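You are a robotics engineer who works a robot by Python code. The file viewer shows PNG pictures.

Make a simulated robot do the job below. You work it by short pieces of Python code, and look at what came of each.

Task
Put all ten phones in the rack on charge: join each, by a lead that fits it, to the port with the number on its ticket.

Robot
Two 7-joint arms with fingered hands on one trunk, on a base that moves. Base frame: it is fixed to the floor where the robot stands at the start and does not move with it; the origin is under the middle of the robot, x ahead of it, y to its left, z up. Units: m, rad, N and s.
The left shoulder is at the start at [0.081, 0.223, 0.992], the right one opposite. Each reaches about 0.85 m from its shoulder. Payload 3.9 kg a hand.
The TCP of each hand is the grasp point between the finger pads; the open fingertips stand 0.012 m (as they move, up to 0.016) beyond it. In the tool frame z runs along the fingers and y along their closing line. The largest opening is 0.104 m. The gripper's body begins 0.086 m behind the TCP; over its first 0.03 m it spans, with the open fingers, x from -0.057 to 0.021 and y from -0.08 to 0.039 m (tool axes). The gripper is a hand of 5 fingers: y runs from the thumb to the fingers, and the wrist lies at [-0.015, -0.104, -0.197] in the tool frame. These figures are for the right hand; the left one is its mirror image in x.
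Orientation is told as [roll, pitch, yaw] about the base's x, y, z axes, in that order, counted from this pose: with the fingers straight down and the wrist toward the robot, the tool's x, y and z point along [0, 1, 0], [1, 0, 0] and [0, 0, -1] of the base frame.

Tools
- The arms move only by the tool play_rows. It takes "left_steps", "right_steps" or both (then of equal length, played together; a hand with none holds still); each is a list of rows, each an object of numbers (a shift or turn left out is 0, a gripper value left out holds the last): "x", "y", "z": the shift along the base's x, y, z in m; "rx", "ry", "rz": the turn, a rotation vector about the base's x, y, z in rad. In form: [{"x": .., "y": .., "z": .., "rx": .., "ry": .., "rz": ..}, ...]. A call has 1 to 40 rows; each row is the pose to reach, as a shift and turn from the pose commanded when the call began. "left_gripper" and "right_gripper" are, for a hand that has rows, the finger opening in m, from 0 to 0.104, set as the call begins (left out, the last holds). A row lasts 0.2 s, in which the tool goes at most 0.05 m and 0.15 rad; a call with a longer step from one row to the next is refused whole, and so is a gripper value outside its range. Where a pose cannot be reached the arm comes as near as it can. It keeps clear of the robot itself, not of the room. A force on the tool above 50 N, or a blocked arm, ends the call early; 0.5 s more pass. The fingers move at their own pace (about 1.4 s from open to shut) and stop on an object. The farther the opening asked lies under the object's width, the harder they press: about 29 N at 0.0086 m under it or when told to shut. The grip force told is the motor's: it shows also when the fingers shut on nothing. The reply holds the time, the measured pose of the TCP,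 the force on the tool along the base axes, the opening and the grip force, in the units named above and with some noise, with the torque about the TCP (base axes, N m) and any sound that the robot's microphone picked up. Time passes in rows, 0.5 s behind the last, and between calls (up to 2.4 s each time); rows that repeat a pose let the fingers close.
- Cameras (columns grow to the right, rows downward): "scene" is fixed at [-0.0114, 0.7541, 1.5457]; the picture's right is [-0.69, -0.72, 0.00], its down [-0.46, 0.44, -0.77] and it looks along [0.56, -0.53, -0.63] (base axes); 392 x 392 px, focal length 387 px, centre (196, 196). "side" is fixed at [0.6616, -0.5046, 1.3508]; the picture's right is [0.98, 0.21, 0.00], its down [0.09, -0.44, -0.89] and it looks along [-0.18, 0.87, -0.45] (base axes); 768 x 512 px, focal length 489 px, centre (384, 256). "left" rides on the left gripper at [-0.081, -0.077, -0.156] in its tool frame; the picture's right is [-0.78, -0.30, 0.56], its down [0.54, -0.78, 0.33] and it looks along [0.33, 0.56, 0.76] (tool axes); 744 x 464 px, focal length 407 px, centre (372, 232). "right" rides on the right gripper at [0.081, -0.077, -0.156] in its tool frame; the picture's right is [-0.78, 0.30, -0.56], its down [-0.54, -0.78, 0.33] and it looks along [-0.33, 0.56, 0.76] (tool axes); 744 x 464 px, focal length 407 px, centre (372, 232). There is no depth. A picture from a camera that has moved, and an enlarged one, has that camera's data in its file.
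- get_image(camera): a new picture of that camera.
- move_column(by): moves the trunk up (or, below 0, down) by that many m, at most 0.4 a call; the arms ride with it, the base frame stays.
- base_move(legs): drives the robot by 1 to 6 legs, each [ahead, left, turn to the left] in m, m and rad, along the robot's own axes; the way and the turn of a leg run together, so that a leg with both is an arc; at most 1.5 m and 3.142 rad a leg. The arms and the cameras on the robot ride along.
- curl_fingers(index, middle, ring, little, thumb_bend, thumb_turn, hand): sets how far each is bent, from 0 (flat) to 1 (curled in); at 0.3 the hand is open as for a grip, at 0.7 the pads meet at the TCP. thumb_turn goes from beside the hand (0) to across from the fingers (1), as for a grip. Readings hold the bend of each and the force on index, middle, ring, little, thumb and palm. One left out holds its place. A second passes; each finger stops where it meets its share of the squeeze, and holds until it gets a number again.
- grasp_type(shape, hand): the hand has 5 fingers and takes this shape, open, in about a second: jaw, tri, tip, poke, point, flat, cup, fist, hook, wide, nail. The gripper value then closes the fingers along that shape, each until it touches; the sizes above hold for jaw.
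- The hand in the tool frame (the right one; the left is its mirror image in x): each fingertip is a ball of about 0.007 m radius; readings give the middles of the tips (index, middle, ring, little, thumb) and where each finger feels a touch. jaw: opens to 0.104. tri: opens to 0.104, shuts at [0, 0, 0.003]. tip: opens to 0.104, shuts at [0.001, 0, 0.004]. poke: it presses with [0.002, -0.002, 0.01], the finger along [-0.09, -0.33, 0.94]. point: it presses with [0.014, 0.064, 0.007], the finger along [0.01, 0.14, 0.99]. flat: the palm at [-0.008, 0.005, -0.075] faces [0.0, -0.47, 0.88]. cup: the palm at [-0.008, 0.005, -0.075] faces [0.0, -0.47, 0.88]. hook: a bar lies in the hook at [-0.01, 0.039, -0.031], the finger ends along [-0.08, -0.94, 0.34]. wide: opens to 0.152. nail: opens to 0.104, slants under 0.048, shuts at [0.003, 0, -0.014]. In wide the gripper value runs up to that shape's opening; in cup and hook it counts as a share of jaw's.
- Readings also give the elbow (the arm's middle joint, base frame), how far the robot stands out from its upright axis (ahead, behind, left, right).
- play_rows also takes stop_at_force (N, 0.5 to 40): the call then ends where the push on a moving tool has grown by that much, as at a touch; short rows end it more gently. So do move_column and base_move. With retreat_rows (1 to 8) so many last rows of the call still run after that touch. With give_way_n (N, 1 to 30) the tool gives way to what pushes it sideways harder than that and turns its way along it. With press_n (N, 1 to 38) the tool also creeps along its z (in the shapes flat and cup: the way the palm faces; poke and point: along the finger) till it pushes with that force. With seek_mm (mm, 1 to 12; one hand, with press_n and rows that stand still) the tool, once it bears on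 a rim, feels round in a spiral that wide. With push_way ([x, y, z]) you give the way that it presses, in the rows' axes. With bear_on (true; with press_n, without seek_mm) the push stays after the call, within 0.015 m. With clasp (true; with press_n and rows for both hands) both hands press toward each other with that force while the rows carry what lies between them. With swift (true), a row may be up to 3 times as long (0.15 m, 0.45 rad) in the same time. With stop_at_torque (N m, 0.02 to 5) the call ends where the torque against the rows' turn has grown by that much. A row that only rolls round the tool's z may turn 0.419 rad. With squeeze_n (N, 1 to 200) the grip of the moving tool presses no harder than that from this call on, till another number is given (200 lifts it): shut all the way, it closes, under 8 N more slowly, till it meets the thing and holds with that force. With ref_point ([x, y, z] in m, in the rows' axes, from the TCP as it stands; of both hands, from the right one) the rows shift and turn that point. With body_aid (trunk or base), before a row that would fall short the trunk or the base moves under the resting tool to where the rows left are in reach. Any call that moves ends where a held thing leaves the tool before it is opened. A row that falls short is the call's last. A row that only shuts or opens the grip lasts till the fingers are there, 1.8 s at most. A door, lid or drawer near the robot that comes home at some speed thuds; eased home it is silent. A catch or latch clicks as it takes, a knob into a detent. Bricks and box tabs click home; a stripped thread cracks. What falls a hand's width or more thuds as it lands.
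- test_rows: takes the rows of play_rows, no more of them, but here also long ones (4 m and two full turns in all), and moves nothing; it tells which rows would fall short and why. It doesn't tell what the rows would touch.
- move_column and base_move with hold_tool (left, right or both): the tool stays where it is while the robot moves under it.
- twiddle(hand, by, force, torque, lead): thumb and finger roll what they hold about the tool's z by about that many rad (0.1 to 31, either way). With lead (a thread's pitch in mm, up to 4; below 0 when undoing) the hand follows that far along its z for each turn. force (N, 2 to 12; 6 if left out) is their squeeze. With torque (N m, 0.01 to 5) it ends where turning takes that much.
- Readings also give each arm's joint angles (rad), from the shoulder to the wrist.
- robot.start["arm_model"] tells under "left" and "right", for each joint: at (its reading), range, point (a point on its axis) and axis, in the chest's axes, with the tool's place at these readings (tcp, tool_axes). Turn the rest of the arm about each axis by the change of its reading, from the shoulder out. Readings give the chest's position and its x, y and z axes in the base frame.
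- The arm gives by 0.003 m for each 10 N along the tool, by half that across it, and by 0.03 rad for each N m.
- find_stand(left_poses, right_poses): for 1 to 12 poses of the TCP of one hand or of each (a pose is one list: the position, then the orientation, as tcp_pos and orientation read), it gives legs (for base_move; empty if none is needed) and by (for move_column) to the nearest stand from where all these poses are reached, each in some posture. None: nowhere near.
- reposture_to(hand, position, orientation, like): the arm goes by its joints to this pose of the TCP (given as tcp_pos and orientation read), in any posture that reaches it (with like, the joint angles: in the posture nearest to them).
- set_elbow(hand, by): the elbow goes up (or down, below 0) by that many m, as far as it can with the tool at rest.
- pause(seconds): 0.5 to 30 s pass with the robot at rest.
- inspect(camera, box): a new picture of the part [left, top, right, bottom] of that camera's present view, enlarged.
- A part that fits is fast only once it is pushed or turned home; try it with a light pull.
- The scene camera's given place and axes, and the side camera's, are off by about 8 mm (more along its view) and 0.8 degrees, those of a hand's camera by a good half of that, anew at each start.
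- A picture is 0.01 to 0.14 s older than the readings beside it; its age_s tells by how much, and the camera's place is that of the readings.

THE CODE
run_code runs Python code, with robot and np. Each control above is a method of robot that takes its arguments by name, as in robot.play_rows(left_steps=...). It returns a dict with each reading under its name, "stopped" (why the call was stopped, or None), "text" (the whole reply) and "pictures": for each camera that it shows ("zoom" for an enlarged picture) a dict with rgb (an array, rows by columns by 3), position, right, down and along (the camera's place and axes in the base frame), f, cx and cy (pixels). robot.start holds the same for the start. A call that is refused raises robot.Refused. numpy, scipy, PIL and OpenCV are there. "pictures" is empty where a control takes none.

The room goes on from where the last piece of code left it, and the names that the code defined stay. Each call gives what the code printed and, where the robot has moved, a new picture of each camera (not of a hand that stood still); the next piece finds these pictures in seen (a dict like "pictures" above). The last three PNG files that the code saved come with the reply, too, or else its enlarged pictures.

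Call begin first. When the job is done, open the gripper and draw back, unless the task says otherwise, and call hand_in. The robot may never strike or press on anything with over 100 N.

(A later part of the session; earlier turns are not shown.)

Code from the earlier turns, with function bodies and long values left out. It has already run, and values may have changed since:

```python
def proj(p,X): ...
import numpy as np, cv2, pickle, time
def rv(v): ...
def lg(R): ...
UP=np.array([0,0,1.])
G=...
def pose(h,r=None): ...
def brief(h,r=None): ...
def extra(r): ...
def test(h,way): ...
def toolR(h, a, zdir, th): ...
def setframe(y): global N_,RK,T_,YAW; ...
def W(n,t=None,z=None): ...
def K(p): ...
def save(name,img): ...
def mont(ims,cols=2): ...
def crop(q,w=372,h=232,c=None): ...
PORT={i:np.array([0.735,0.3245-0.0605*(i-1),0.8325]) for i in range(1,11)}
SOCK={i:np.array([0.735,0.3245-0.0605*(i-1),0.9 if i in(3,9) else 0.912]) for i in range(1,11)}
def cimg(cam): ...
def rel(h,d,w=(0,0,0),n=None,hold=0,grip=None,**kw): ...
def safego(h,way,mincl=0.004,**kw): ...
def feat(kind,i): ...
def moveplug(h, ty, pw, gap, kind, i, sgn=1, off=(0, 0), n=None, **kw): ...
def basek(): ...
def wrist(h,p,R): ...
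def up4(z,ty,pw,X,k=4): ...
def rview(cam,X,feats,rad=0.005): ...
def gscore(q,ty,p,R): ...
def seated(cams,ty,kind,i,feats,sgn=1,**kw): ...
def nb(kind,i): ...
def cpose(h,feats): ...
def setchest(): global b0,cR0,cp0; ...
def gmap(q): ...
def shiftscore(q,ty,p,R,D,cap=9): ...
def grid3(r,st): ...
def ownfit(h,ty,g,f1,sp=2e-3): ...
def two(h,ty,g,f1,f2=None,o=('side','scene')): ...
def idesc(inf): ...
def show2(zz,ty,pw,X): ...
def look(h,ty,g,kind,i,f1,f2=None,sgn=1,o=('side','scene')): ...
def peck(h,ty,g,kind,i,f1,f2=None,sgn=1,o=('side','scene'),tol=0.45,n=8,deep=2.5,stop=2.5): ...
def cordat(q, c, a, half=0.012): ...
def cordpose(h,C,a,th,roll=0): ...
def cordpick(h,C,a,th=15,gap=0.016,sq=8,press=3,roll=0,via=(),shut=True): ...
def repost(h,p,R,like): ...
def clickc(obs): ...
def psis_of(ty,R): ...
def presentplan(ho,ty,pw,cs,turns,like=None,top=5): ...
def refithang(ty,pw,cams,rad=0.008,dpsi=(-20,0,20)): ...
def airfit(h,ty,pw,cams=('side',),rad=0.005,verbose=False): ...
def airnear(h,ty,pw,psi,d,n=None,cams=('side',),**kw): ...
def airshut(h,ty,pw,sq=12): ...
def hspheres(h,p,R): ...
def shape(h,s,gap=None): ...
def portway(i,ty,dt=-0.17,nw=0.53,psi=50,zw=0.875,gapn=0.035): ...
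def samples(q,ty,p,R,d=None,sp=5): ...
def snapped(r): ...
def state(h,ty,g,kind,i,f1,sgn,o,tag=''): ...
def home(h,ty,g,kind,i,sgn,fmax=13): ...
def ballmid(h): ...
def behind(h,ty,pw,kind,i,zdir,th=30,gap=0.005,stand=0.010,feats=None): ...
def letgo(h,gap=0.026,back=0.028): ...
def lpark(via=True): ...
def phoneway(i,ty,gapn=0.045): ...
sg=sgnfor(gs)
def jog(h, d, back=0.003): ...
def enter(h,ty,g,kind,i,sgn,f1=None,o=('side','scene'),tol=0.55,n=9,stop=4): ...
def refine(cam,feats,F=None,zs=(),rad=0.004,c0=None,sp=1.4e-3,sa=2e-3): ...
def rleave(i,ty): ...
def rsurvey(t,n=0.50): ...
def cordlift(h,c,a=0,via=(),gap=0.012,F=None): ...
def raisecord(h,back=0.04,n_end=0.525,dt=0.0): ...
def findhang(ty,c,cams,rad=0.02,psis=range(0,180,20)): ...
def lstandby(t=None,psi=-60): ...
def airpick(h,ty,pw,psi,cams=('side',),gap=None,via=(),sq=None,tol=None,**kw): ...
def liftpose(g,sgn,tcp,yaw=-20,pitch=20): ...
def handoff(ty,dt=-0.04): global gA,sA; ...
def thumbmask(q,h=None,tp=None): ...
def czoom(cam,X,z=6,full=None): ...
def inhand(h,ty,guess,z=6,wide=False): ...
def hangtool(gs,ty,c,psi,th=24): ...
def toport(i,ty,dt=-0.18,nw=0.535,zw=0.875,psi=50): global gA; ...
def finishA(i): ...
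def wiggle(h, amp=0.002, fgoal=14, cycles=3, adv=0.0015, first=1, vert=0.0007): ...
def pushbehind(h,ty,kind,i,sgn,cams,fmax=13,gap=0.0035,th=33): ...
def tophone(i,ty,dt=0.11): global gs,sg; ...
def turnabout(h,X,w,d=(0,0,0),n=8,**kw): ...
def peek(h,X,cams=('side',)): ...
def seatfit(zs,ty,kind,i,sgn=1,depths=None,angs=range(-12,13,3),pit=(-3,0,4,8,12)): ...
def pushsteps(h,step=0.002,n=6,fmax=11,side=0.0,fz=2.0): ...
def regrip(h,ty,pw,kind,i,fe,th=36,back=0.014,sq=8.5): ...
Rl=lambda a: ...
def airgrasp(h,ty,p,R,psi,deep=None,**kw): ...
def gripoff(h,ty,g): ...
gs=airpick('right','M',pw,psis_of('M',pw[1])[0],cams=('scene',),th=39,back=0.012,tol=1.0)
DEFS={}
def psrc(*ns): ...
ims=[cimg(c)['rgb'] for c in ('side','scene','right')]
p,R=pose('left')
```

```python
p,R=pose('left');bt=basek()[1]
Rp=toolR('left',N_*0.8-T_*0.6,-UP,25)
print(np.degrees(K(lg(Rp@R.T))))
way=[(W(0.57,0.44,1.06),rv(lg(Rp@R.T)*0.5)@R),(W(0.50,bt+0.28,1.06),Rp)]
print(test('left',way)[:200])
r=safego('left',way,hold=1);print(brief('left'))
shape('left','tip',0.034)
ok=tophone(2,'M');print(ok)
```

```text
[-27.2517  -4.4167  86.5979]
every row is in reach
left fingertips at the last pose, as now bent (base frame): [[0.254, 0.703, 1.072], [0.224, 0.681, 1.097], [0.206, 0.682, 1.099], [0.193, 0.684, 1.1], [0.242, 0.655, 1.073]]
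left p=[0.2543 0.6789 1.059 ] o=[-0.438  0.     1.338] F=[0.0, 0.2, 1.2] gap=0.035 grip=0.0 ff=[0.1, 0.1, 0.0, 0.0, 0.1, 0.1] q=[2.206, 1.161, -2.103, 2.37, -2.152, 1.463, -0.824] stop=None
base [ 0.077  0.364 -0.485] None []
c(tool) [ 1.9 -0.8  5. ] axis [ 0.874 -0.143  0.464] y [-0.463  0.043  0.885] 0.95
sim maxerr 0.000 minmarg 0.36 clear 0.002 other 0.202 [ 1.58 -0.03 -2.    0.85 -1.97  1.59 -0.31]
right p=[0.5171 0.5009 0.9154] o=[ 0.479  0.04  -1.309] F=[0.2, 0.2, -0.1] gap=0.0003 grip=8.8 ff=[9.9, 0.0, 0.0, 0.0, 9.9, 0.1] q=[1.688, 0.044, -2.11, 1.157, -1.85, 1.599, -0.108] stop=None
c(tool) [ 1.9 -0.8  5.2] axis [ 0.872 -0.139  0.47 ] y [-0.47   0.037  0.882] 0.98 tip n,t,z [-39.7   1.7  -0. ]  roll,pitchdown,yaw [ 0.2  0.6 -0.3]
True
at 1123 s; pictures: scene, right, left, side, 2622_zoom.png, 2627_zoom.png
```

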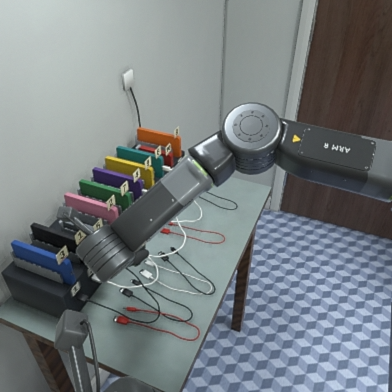

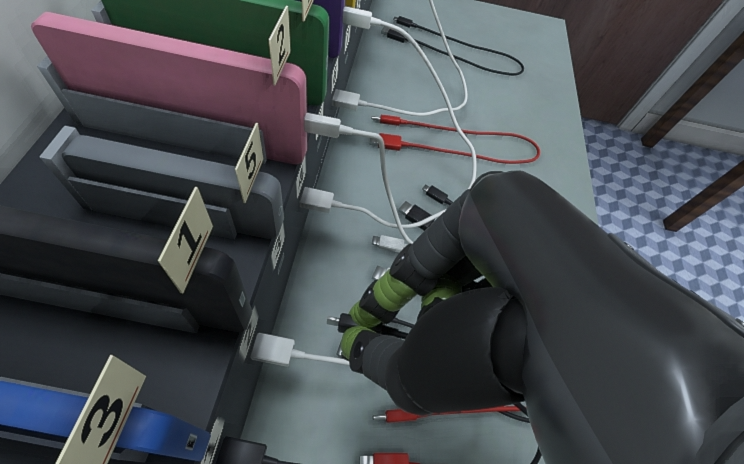

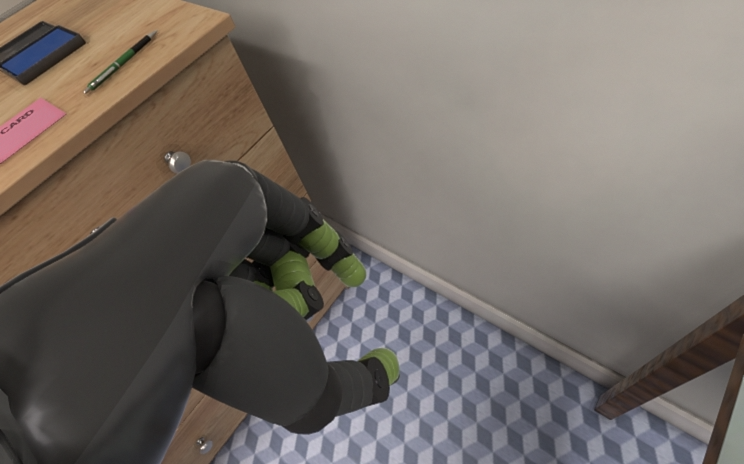

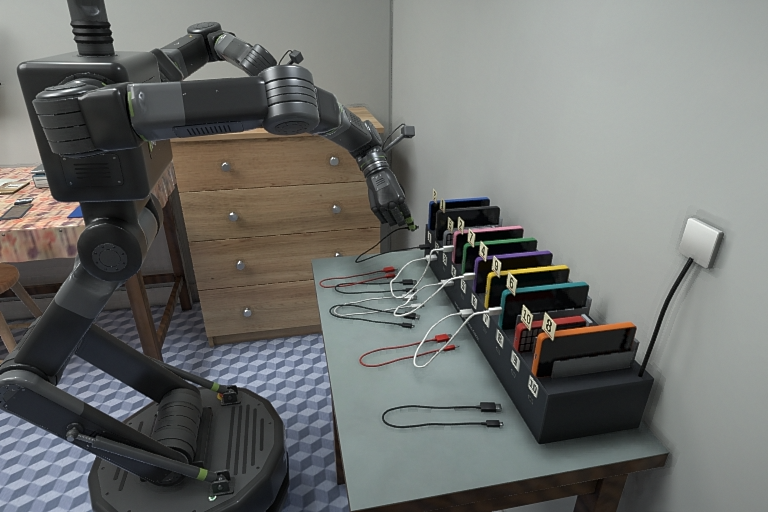

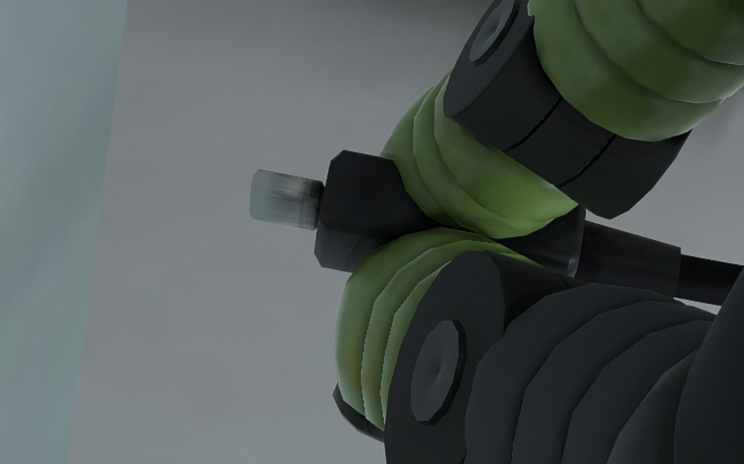

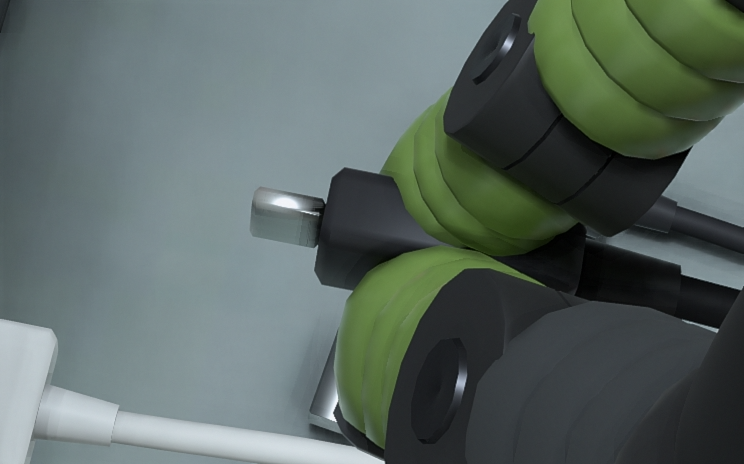

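```python
print(nb('S',2))
gs,ok=enter('right','M',gs,'S',2,sg,f1=[('S',2),('S',1),('S',3),('P',3),('P',5),('S',5)],o=('side',));print(ok)
```

```text
[('P', 3), ('S', 1), ('S', 3)]
0 [-58.6   1.3   3.7] tip [-40.4   1.5  -0.2] rpy [ 0.1 -0.  -0. ] F [ 0.1 -0.2 -0.3] ff 9.9 inl 0.98 ref 1 sl -0.2 lat 0.1 sc [7.3]
1 [-25.   -0.1   2.9] tip [-6.4 -0.2 -0.6] rpy [ 0.1 -0.2  0.3] F [-0.2 -0.2  0.2] ff 10.0 inl 0.95 ref 1 sl 0.0 lat 0.0 sc [7.5]
2 [-20.8  -2.1   4.2] tip [-3.3 -0.8  0.2] rpy [0.2 0.1 0.4] F [-0.   0.3  0.1] ff 10.0 inl 0.97 ref 1 sl 0.1 lat 0.0 sc [7.5]
3 [-21.3  -1.2   3.2] tip [-3.2  0.4 -0.3] rpy [0.1 0.1 0.4] F [0.2 0.1 0. ] ff 9.8 inl 0.98 ref 1 sl 0.2 lat 0.0 sc [7.5]
  ! ["stopped in row 12 (right hand): the force on the tool changed by as much as was asked; the commanded pose now lies on the row's line, as far along as the tool got"]
4 [-15.8  -2.5   3.6] tip [ 1.9  0.4 -1.3] rpy [-0.1  3.4  0. ] F [-3.   0.1  0.2] ff 9.9 inl 0.77 ref 0 sl 0.0 lat 0.0 sc [0.]
5 [-19.5  -0.9   5.9] tip [-1.2  0.1 -0.1] rpy [1.9 5.8 0.4] F [-0.  -0.1 -1.4] ff 9.9 inl 0.92 ref 1 sl 2.7 lat 0.2 sc [7.2]
6 [-16.   -1.5   6.4] tip [ 0.5 -0.9  0.3] rpy [2.  6.9 2.6] F [-3.3  0.1 -0.2] ff 9.8 inl 0.89 ref 0 sl 2.8 lat 0.8 sc [7.4]
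7 [-18.1  -2.4   6.4] tip [-0.9 -1.2  0.4] rpy [2.3 6.5 2. ] F [-0.8  0.5 -0.5] ff 9.7 inl 0.98 ref 0 sl 2.4 lat 1.1 sc [7.4]
8 [-19.7  -0.1   4.9] tip [-1.9 -0.1  0.4] rpy [ 2.8  4.3 -0.8] F [-0.5 -0.1 -0.4] ff 9.9 inl 0.93 ref 1 sl 0.2 lat 0.0 sc [6.6]
False
at 1146 s; pictures: scene, right, side, a.png
```

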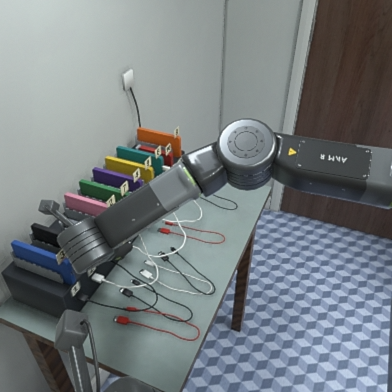

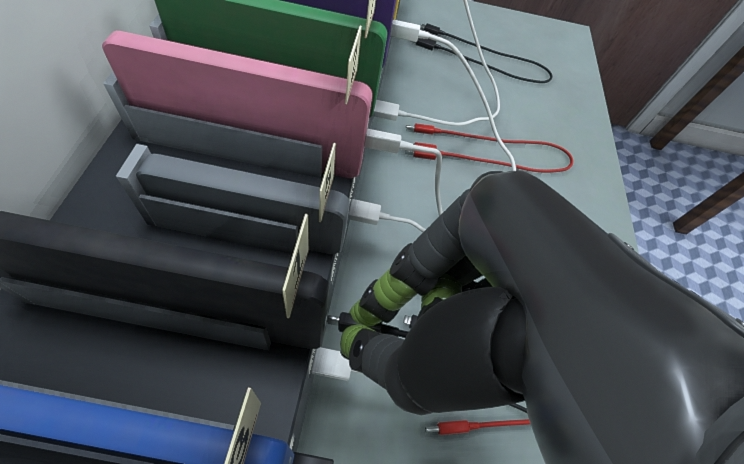

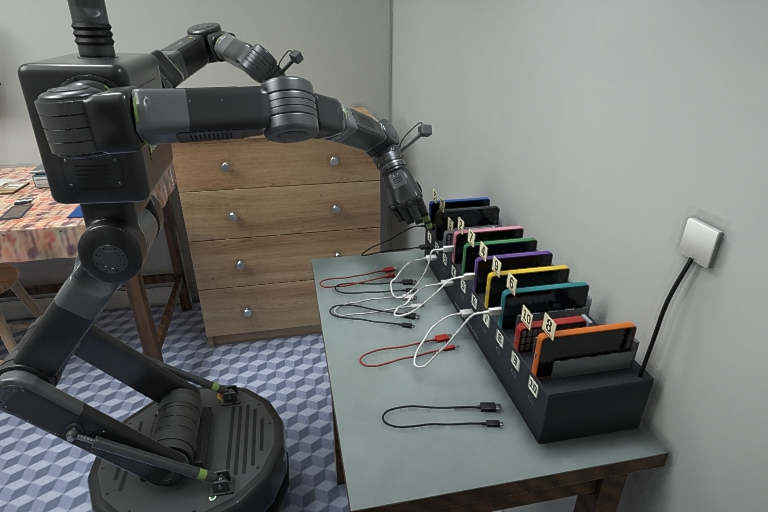

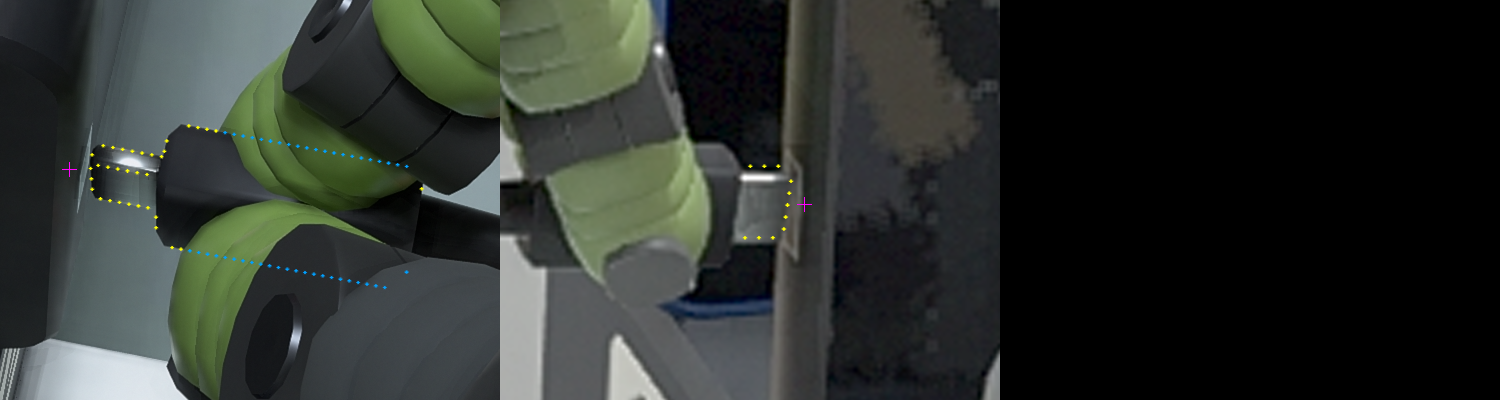

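```python
rel('right',-N_*0.022,n=6,hold=1)
psrc('planview','two','rview','look','cpose')
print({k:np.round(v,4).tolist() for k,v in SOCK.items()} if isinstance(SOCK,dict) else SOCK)
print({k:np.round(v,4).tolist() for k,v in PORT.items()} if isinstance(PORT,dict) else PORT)
X=feat('S',2)
save('a.png',mont([crop(czoom('right',X),600,400),cv2.resize(crop(czoom('side',X),225,150),(600,400),interpolation=cv2.INTER_CUBIC)],2))
```

```text
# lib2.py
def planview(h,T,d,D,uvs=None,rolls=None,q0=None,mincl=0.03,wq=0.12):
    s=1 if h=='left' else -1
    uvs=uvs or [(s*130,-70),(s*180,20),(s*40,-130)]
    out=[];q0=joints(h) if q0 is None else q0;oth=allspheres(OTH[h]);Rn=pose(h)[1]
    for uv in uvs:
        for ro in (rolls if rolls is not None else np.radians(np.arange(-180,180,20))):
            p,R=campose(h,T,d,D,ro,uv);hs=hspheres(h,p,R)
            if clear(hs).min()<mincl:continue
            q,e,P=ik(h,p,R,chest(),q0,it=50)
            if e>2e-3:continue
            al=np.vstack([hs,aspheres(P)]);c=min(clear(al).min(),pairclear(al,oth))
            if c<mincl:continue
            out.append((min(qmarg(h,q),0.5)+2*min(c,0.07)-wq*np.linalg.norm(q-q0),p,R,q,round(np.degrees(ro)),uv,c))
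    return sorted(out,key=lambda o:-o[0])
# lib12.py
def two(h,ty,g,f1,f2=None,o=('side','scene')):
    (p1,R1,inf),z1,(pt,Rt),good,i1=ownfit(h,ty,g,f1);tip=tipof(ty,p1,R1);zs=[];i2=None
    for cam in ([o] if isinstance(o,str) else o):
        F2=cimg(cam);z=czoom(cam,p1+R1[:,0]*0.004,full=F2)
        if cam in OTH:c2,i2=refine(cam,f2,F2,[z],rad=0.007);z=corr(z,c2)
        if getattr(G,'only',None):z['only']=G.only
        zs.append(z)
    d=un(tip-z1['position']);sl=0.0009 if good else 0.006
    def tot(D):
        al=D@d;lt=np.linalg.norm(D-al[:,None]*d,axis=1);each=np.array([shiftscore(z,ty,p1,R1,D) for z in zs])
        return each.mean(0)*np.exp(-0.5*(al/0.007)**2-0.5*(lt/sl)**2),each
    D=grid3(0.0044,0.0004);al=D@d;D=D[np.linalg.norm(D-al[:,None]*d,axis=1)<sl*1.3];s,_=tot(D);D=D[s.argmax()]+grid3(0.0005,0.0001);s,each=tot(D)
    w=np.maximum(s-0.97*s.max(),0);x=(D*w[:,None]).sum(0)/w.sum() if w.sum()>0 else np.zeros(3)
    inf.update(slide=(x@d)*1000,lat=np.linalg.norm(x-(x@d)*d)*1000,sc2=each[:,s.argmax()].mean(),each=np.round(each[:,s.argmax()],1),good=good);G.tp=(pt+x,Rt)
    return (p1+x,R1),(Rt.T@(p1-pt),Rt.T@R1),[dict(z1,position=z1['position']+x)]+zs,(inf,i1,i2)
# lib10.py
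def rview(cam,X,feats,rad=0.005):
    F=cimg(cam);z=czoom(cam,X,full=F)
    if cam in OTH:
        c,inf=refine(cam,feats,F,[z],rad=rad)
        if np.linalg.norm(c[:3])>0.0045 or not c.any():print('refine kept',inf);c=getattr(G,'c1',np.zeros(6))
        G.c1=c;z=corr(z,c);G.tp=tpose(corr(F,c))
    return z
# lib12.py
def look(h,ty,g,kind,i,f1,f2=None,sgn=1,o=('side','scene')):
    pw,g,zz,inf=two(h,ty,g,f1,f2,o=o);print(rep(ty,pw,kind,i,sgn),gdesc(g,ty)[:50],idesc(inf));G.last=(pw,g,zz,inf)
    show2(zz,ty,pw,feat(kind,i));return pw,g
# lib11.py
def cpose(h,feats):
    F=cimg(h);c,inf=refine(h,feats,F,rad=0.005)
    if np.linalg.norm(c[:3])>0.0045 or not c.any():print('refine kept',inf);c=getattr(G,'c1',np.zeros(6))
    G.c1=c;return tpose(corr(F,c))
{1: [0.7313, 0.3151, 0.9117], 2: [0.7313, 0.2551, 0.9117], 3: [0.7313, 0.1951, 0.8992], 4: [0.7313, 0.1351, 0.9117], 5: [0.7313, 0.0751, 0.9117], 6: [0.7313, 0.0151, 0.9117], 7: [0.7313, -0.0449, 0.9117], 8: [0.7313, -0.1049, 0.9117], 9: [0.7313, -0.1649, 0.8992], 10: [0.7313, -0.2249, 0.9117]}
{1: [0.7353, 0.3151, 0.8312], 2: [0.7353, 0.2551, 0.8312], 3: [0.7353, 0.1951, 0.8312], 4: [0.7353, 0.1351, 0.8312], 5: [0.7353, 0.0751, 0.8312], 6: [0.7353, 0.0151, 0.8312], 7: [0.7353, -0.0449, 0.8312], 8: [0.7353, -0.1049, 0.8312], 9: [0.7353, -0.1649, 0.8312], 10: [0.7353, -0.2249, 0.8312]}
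at 1148 s; pictures: scene, right, side, a.png
```

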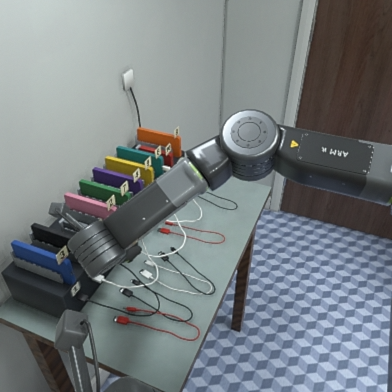

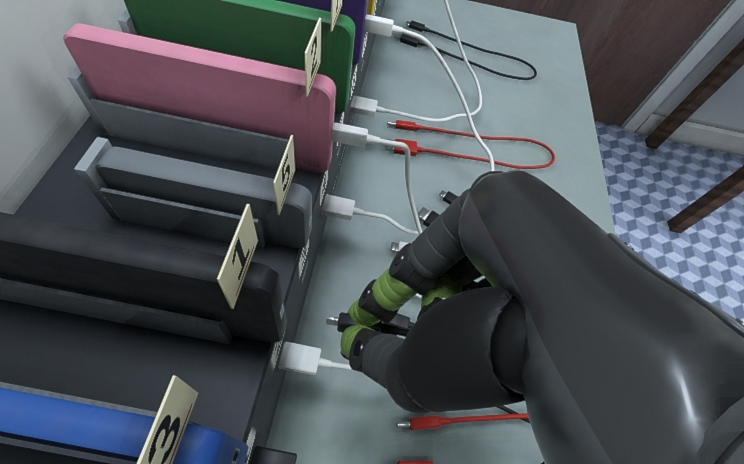

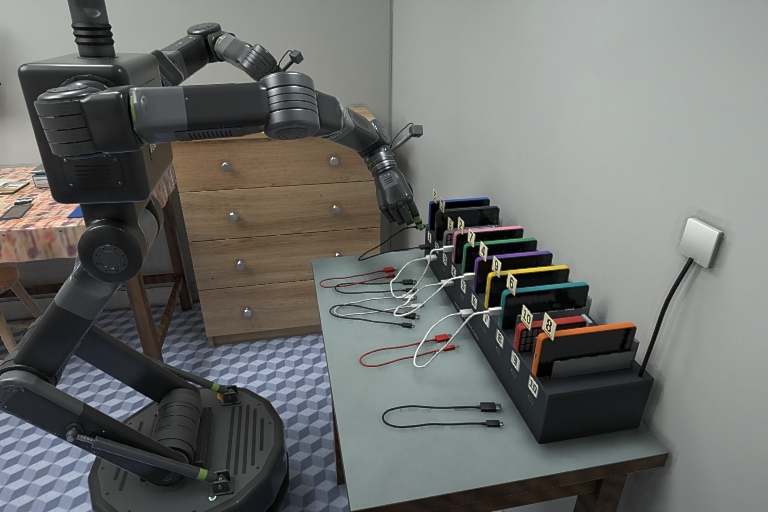

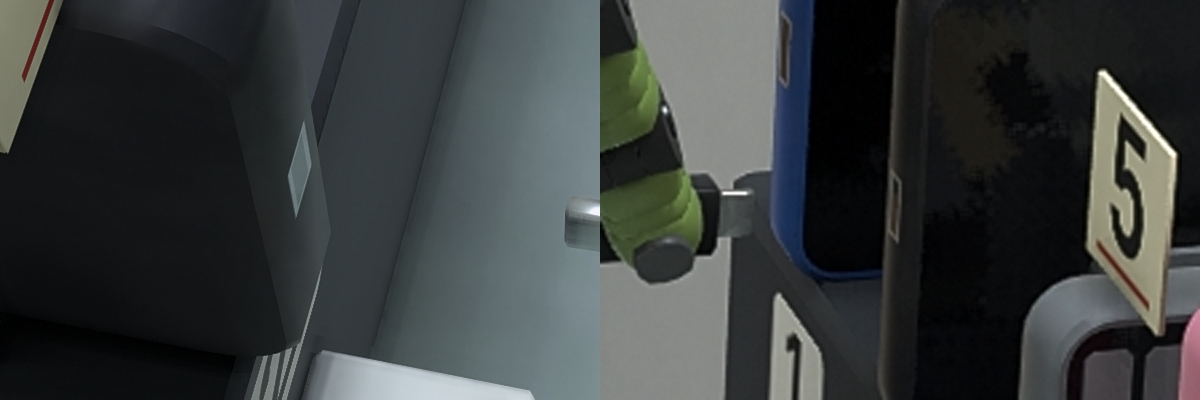

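```python
psrc('refine','show2','up4')
def mark(q,Xs,sc=1):
    im=cv2.resize(q['rgb'].copy(),None,fx=sc,fy=sc,interpolation=cv2.INTER_CUBIC)
    for X in Xs:
        u,v=(proj(q,X)+0.5)*sc-0.5 if False else proj(q,X)*sc
        cv2.drawMarker(im,(int(round(u)),int(round(v))),(255,0,255),cv2.MARKER_CROSS,9,1)
    return im
out=[]
for i in (1,2,3,5):
    X=feat('S',i);q=czoom('side',X);u,v=proj(q,X);im=mark(q,[X],4);u*=4;v*=4
    out.append(im[int(v)-200:int(v)+200,int(u)-150:int(u)+150])
save('a.png',mont(out,4))
```

```text
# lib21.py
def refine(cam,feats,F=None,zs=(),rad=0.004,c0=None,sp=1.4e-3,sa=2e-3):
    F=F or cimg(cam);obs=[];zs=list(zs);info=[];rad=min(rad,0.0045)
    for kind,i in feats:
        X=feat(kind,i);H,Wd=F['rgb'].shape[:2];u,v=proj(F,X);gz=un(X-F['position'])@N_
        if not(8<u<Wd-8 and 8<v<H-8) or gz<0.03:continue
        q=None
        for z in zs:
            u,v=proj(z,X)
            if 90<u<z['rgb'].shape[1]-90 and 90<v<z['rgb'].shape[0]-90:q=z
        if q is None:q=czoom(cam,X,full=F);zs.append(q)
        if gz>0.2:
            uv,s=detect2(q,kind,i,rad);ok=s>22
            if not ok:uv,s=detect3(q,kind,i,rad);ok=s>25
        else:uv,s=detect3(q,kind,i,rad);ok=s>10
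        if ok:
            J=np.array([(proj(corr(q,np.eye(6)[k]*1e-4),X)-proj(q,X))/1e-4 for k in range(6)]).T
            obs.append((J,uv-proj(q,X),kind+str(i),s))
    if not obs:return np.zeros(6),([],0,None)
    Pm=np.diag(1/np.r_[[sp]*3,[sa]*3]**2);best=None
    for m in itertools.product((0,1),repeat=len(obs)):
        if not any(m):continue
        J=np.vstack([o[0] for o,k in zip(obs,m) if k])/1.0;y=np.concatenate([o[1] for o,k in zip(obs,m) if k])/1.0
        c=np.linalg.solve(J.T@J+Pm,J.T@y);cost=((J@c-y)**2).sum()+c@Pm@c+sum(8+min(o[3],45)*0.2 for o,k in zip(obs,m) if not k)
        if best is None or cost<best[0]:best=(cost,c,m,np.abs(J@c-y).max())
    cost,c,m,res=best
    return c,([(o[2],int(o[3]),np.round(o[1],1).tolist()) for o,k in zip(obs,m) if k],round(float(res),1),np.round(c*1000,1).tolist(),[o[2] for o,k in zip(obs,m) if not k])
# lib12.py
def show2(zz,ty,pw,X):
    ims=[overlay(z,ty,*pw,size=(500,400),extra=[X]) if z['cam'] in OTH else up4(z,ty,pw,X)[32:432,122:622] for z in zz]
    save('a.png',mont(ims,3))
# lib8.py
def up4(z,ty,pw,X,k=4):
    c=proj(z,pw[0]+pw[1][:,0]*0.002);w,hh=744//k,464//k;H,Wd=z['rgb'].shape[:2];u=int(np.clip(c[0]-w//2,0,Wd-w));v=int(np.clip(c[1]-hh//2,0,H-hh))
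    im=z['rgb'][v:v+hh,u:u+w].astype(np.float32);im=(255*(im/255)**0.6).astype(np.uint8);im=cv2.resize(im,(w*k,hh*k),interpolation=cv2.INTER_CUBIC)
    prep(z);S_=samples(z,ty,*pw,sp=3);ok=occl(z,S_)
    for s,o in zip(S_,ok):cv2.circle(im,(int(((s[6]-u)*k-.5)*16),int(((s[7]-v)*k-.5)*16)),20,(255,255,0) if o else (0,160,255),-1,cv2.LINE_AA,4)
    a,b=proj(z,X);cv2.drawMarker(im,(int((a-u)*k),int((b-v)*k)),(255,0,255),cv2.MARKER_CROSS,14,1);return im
at 1148 s; pictures: a.png
```

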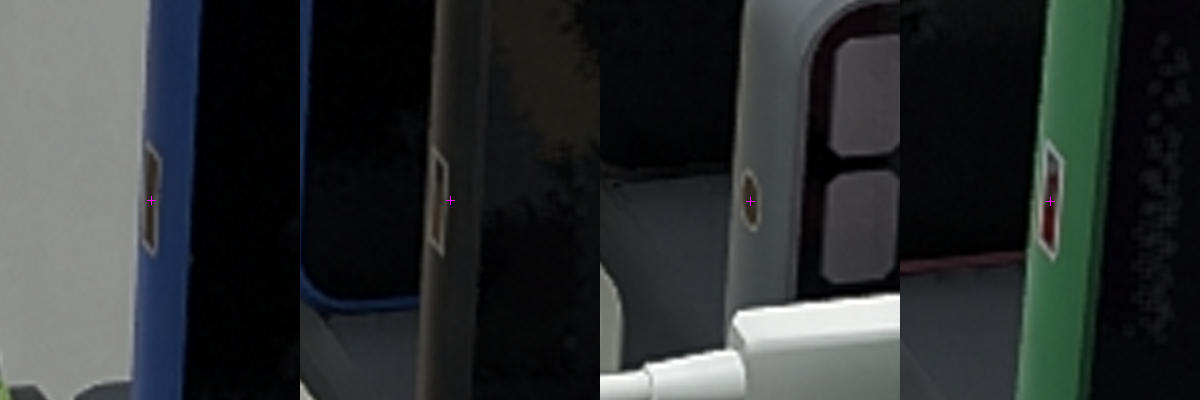

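```python
SOCK[2][0]=0.7303
print(K(feat('S',2)))
lib='''
def enter(h,ty,g,kind,i,sgn,f1=None,o=('side','scene'),tol=0.55,n=9,stop=4,once=False):
    f1=f1 or [(kind,i)]+nb(kind,i)[:6];G.clip=feat(kind,i)@N_;ok=False;pushed=False
    for k in range(n):
        pw,g,e,w,F,inf=state(h,ty,g,kind,i,f1,sgn,o,'%d %s'%(k,np.round((K(pose(h)[0])-K(feat(kind,i)))*1000,1)));lat=max(abs(e[1]),abs(e[2]))
        if G.r[h+'_finger forces'][0]<0.8:print('lost');break
        if inf['inl']<0.45:print('bad fit');break
        if e[0]>0.7 and (lat<1.3 or (e[0]>1.4 and lat<1.8)):ok=True;break
        if k==n-1 or lat>12 or (lat>4 and e[0]>-5) or (once and pushed):break
        if e[0]<-12 or (np.abs(w).max()>2.6 and e[0]<-1.2 and F[0]>-0.8):
            moveplug(h,ty,pw,0.008 if e[0]<-12 else 0.006,kind,i,sgn,stop_at_force=3);rel(h,N_*0.002,n=2,hold=1)
        elif lat<tol and -4.5<e[0] and F[0]>-0.8:rel(h,W(3.6-e[0],-e[1]*0.3,-e[2]*0.3)*1e-3,n=int((3.6-e[0])/0.6)+1,stop_at_force=stop);pushed=True
        else:jog(h,W((-2.6-e[0])*0.9,-e[1]*0.85,-e[2]*0.85)*1e-3)
    show2(G.last[2],ty,pw,feat(kind,i));G.ent=(e,w,F)
    return g,ok
'''
open('/workdir/runs/start0/lib31.py','w').write(lib);exec(lib)
gs,ok=enter('right','M',gs,'S',2,sg,f1=[('S',2),('S',1),('S',3),('P',3),('P',5),('S',5)],o=('side',),once=True,tol=0.45);print(ok)
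```

```text
[0.7303 0.2551 0.9117]
0 [-39.7  -0.7   6.3] tip [-21.5   0.2   0.8] rpy [0.8 1.3 2.1] F [ 0.1 -0.  -0. ] ff 10.0 inl 0.98 ref 1 sl 0.9 lat 0.1 sc [6.6]
1 [-23.9   0.8   5.2] tip [-5.4  1.   0.9] rpy [0.1 0.1 0.6] F [ 0.  -0.1  0.3] ff 10.1 inl 1.00 ref 1 sl 0.5 lat 0.0 sc [7.5]
2 [-23.1  -0.5   3. ] tip [-4.6  0.2 -0.8] rpy [0.  0.1 0.6] F [-0.3 -0.1 -0.1] ff 10.1 inl 0.98 ref 1 sl 0.6 lat 0.0 sc [7.5]
3 [-22.6   1.5   5.3] tip [-1.5 -0.   0.3] rpy [ 0.6 -0.8 -1.8] F [-0.  -0.  -0.1] ff 10.4 inl 0.95 ref 1 sl -0.4 lat 0.1 sc [7.2]
4 [-16.2   0.2   4.6] tip [ 1.7 -1.1 -1.2] rpy [0.9 0.8 1. ] F [-2.5 -0.6  0.2] ff 10.7 inl 1.00 ref 1 sl 0.0 lat 0.0 sc [0.]
True
at 1159 s; pictures: scene, right, side, a.png
```

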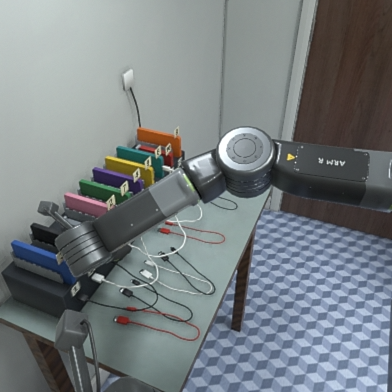

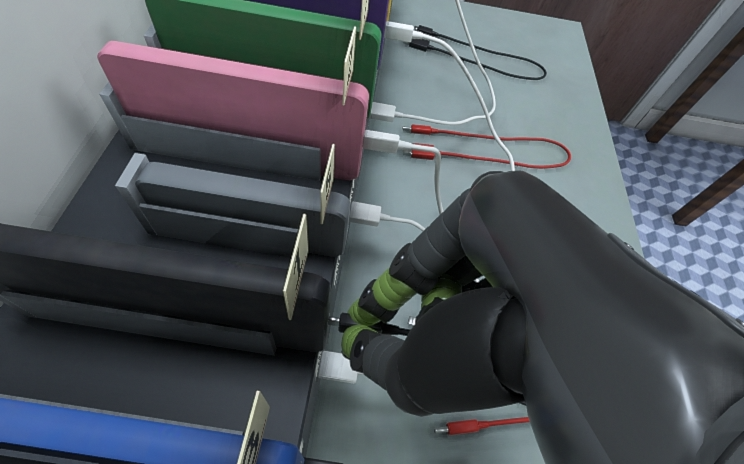

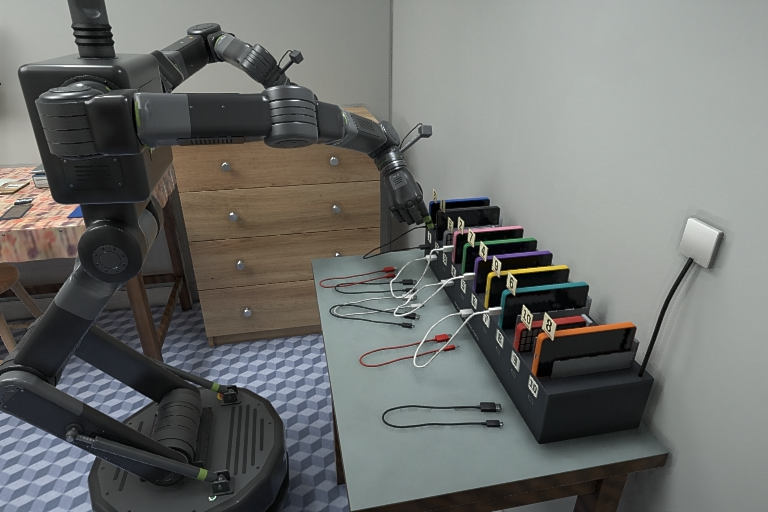

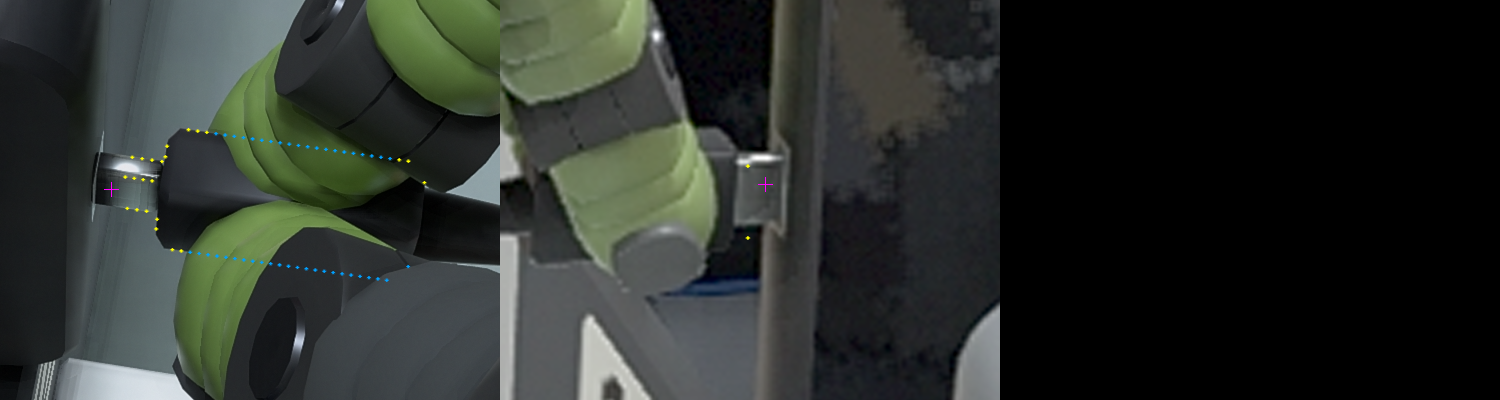

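```python
SOCK[2][0]=0.7315
def tiplook(h,i,kind='S',cams=('side',)):
    X=feat(kind,i);q=czoom(h,X-N_*0.004);u,v=proj(q,X-N_*0.003);u=int(np.clip(u,125,619));v=int(np.clip(v,100,364))
    a=cv2.resize(q['rgb'][v-100:v+100,u-125:u+125],(500,400),interpolation=cv2.INTER_CUBIC);out=[(255*(a/255.)**0.75).astype(np.uint8)]
    for c in cams:
        q=czoom(c,X-N_*0.004);u,v=proj(q,X-N_*0.003);u=int(u);v=int(v)
        a=cv2.resize(q['rgb'][v-33:v+33,u-41:u+41],(500,400),interpolation=cv2.INTER_CUBIC);out.append((255*(a/255.)**0.7).astype(np.uint8))
    return out
ims=tiplook('right',2)
X=feat('S',2)
for d in [(0,0,0.8),(0,0,0.7),(0,-0.8,0),(0,0,-0.8)]:
    r=rel('right',W(*d)*1e-3,n=2,hold=3);print(d,np.round((K(pose('right')[0])-K(X))*1000,1),np.round(K(np.array(r['right_mean force'])),2))
    ims+=tiplook('right',2)
save('a.png',mont([cv2.resize(i,(375,300)) for i in ims],4))
```

```text
(0, 0, 0.8) [-17.6  -1.8   6. ] [-1.29  0.37 -0.51]
(0, 0, 0.7) [-17.5  -2.3   4.5] [-2.45  0.68 -0.41]
(0, -0.8, 0) [-17.5  -2.4   4.5] [-2.35  0.44 -0.14]
(0, 0, -0.8) [-17.5  -2.6   4.5] [-2.21  0.45 -0.42]
at 1163 s; pictures: scene, side, a.png
```

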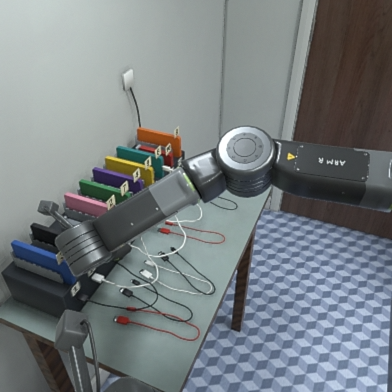

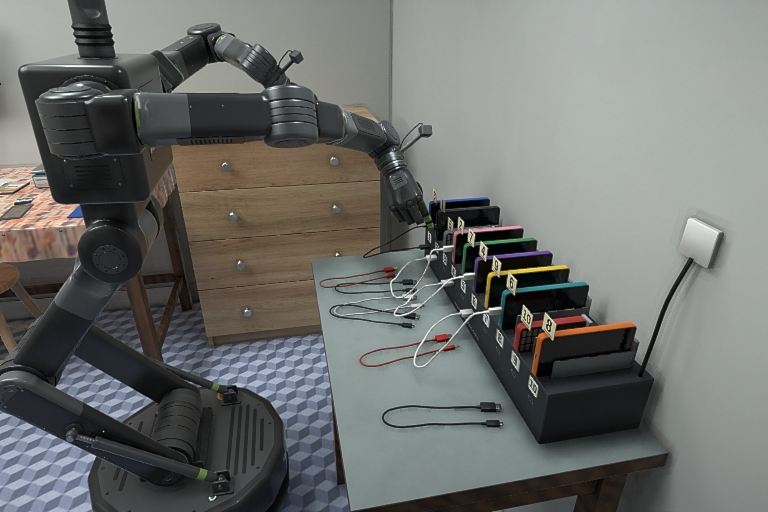

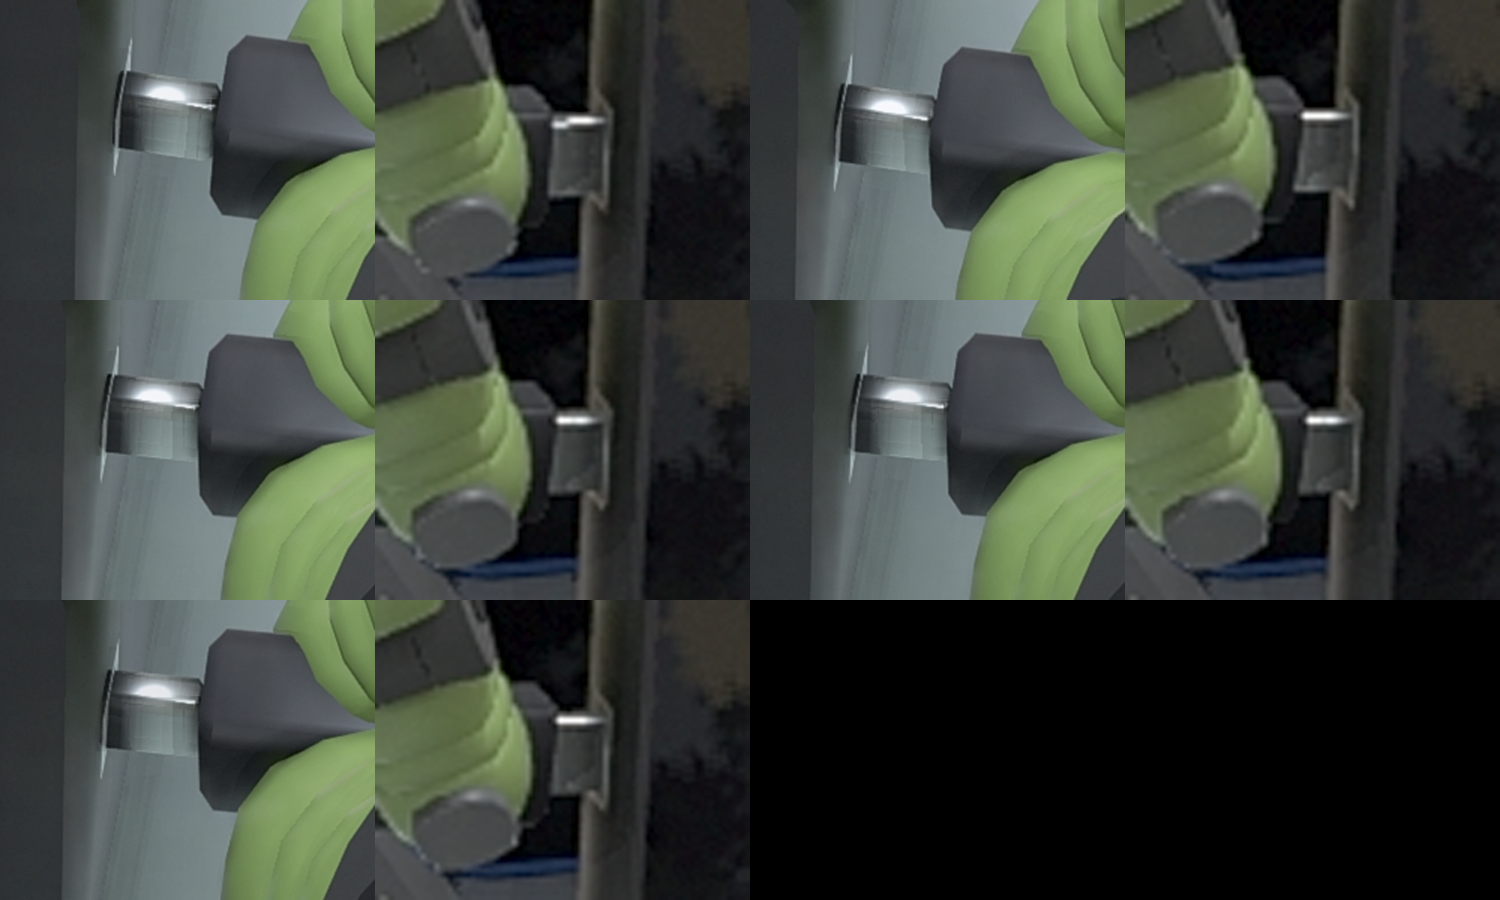

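```python
f1=[('S',1),('S',3),('P',3),('P',5),('S',5)]
X=feat('S',2);G.clip=X@N_
r=rel('right',W(0.0004,0.0015,-0.0004),n=3,hold=3);print(np.round((K(pose('right')[0])-K(X))*1000,1),np.round(K(np.array(r['right_mean force'])),2))
pw,gs,e,w,F,inf=state('right','M',gs,'S',2,f1,sg,('side',))
ims=tiplook('right',2)
for a in (5,-10,5):
    r=turnabout('right',X,N_*np.radians(a),n=5);r=rel('right',[0,0,0],n=1,hold=2)
    print(a,np.round((K(pose('right')[0])-K(X))*1000,1),np.round(K(np.array(r['right_mean force'])),2));ims+=tiplook('right',2)
    if snapped(r):break
save('a.png',mont([cv2.resize(i,(375,300)) for i in ims],4))
```

```text
[-17.3   0.8   4.1] [-2.69  0.15 -0.16]
 tip [ 1.  -0.1  0.3] rpy [1.3 1.3 0.1] F [-2.6 -0.4 -0.2] ff 10.6 inl 0.95 ref 1 sl -1.6 lat 0.2 sc [7.3]
[]
5 [-17.4  -1.7   4.5] [-1.93  0.08 -0.21]
[]
-10 [-17.7   0.8   4.7] [-2.04 -0.24  0.25]
[]
5 [-17.7   0.7   4.6] [-2.15 -0.26 -0.1 ]
at 1172 s; pictures: scene, side, a.png
```

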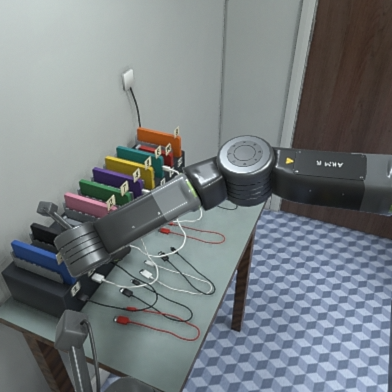

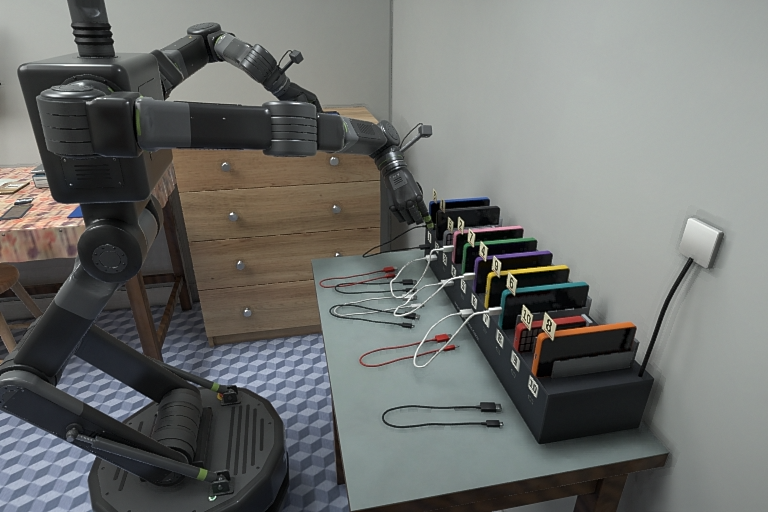

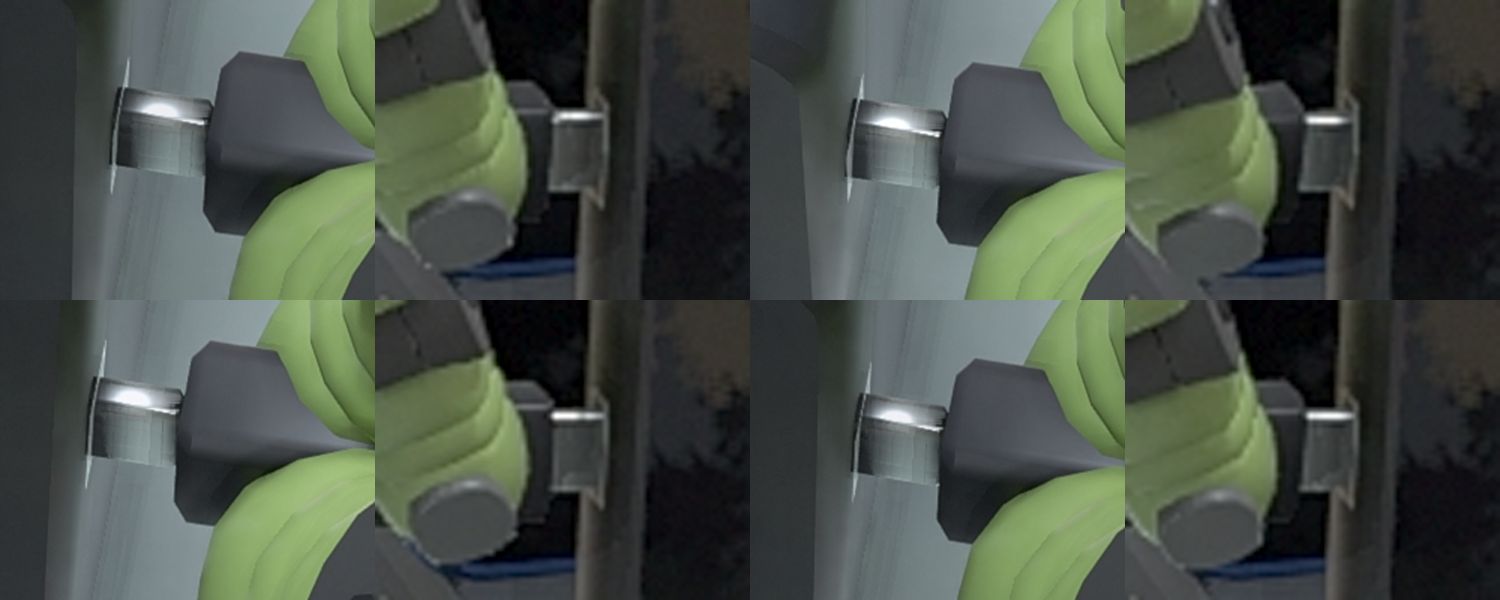

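```python
ims=[]
for k in range(3):
    r=rel('right',N_*0.0013,n=3,hold=2);F=K(np.array(r['right_mean force']));print(np.round((K(pose('right')[0])-K(X))*1000,1),np.round(F,2),r['right_finger forces'][::4],extra(r));ims+=tiplook('right',2)
    if snapped(r) or F[0]<-5.5:break
save('a.png',mont([cv2.resize(i,(375,300)) for i in ims],4))
```

```text
[-16.1   0.3   4.4] [-4.51  0.34 -0.09] [10.4, 10.6] []
[-16.   -0.1   5.7] [-4.91 -0.38  0.18] [10.9, 10.3] []
[-16.7   1.1   5.7] [-5.73 -0.36  0.3 ] [10.7, 10.1] []
at 1175 s; pictures: scene, side, a.png
```

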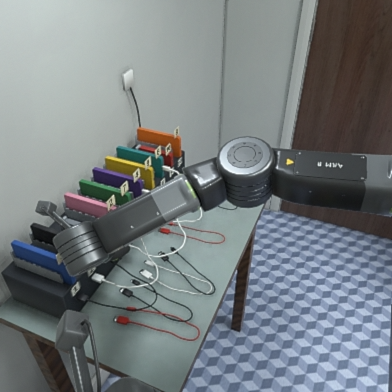

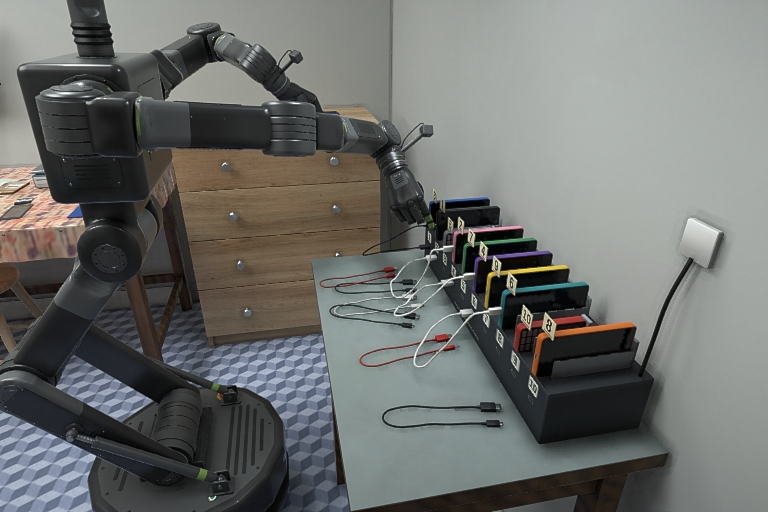

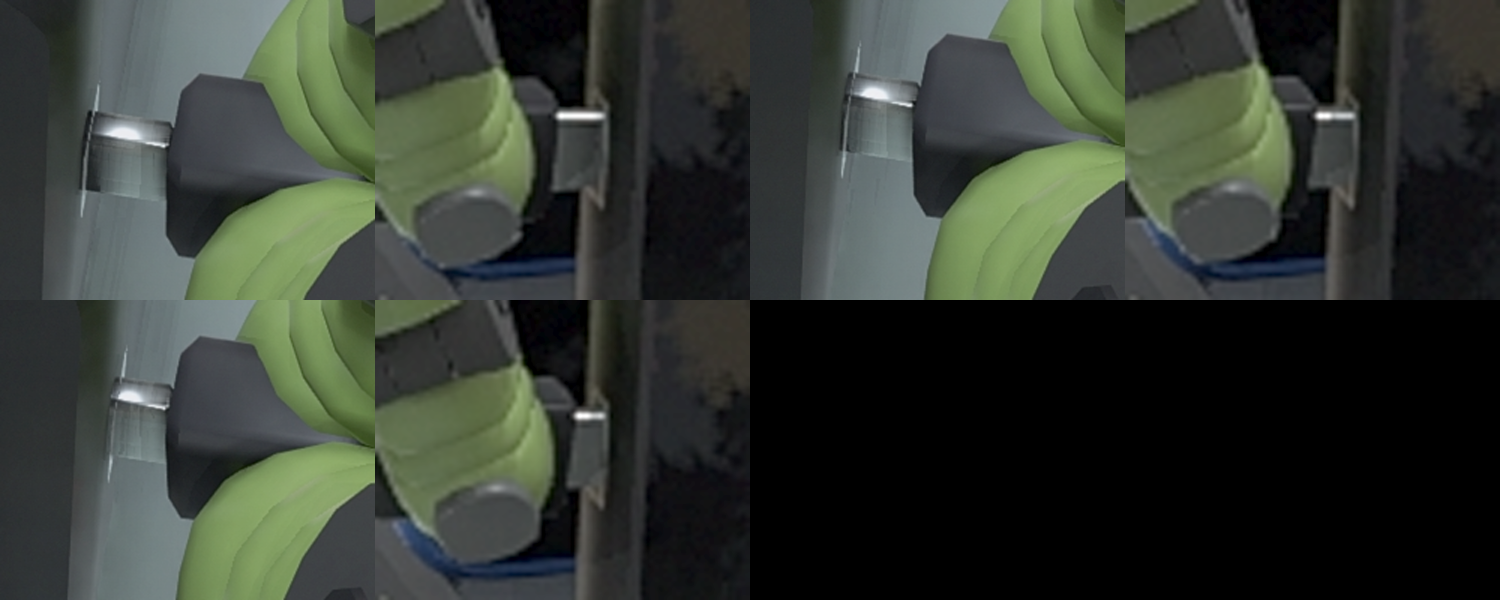

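```python
pw,gs,e,w,F,inf=state('right','M',gs,'S',2,f1,sg,('side',));print(gripoff('right','M',gs))
show2(G.last[2],'M',pw,X)
```

```text
tip [ 3.  -1.1 -1.7] rpy [ 1.7  4.5 -1.1] F [-6.  -0.2  0.2] ff 10.9 inl 1.00 ref 0 sl 0.0 lat 0.0 sc [0.]
pinch 11.5 mm behind the front, plug 0.5 mm outward, theta 33, yaw -9
at 1176 s; pictures: scene, side, a.png
```

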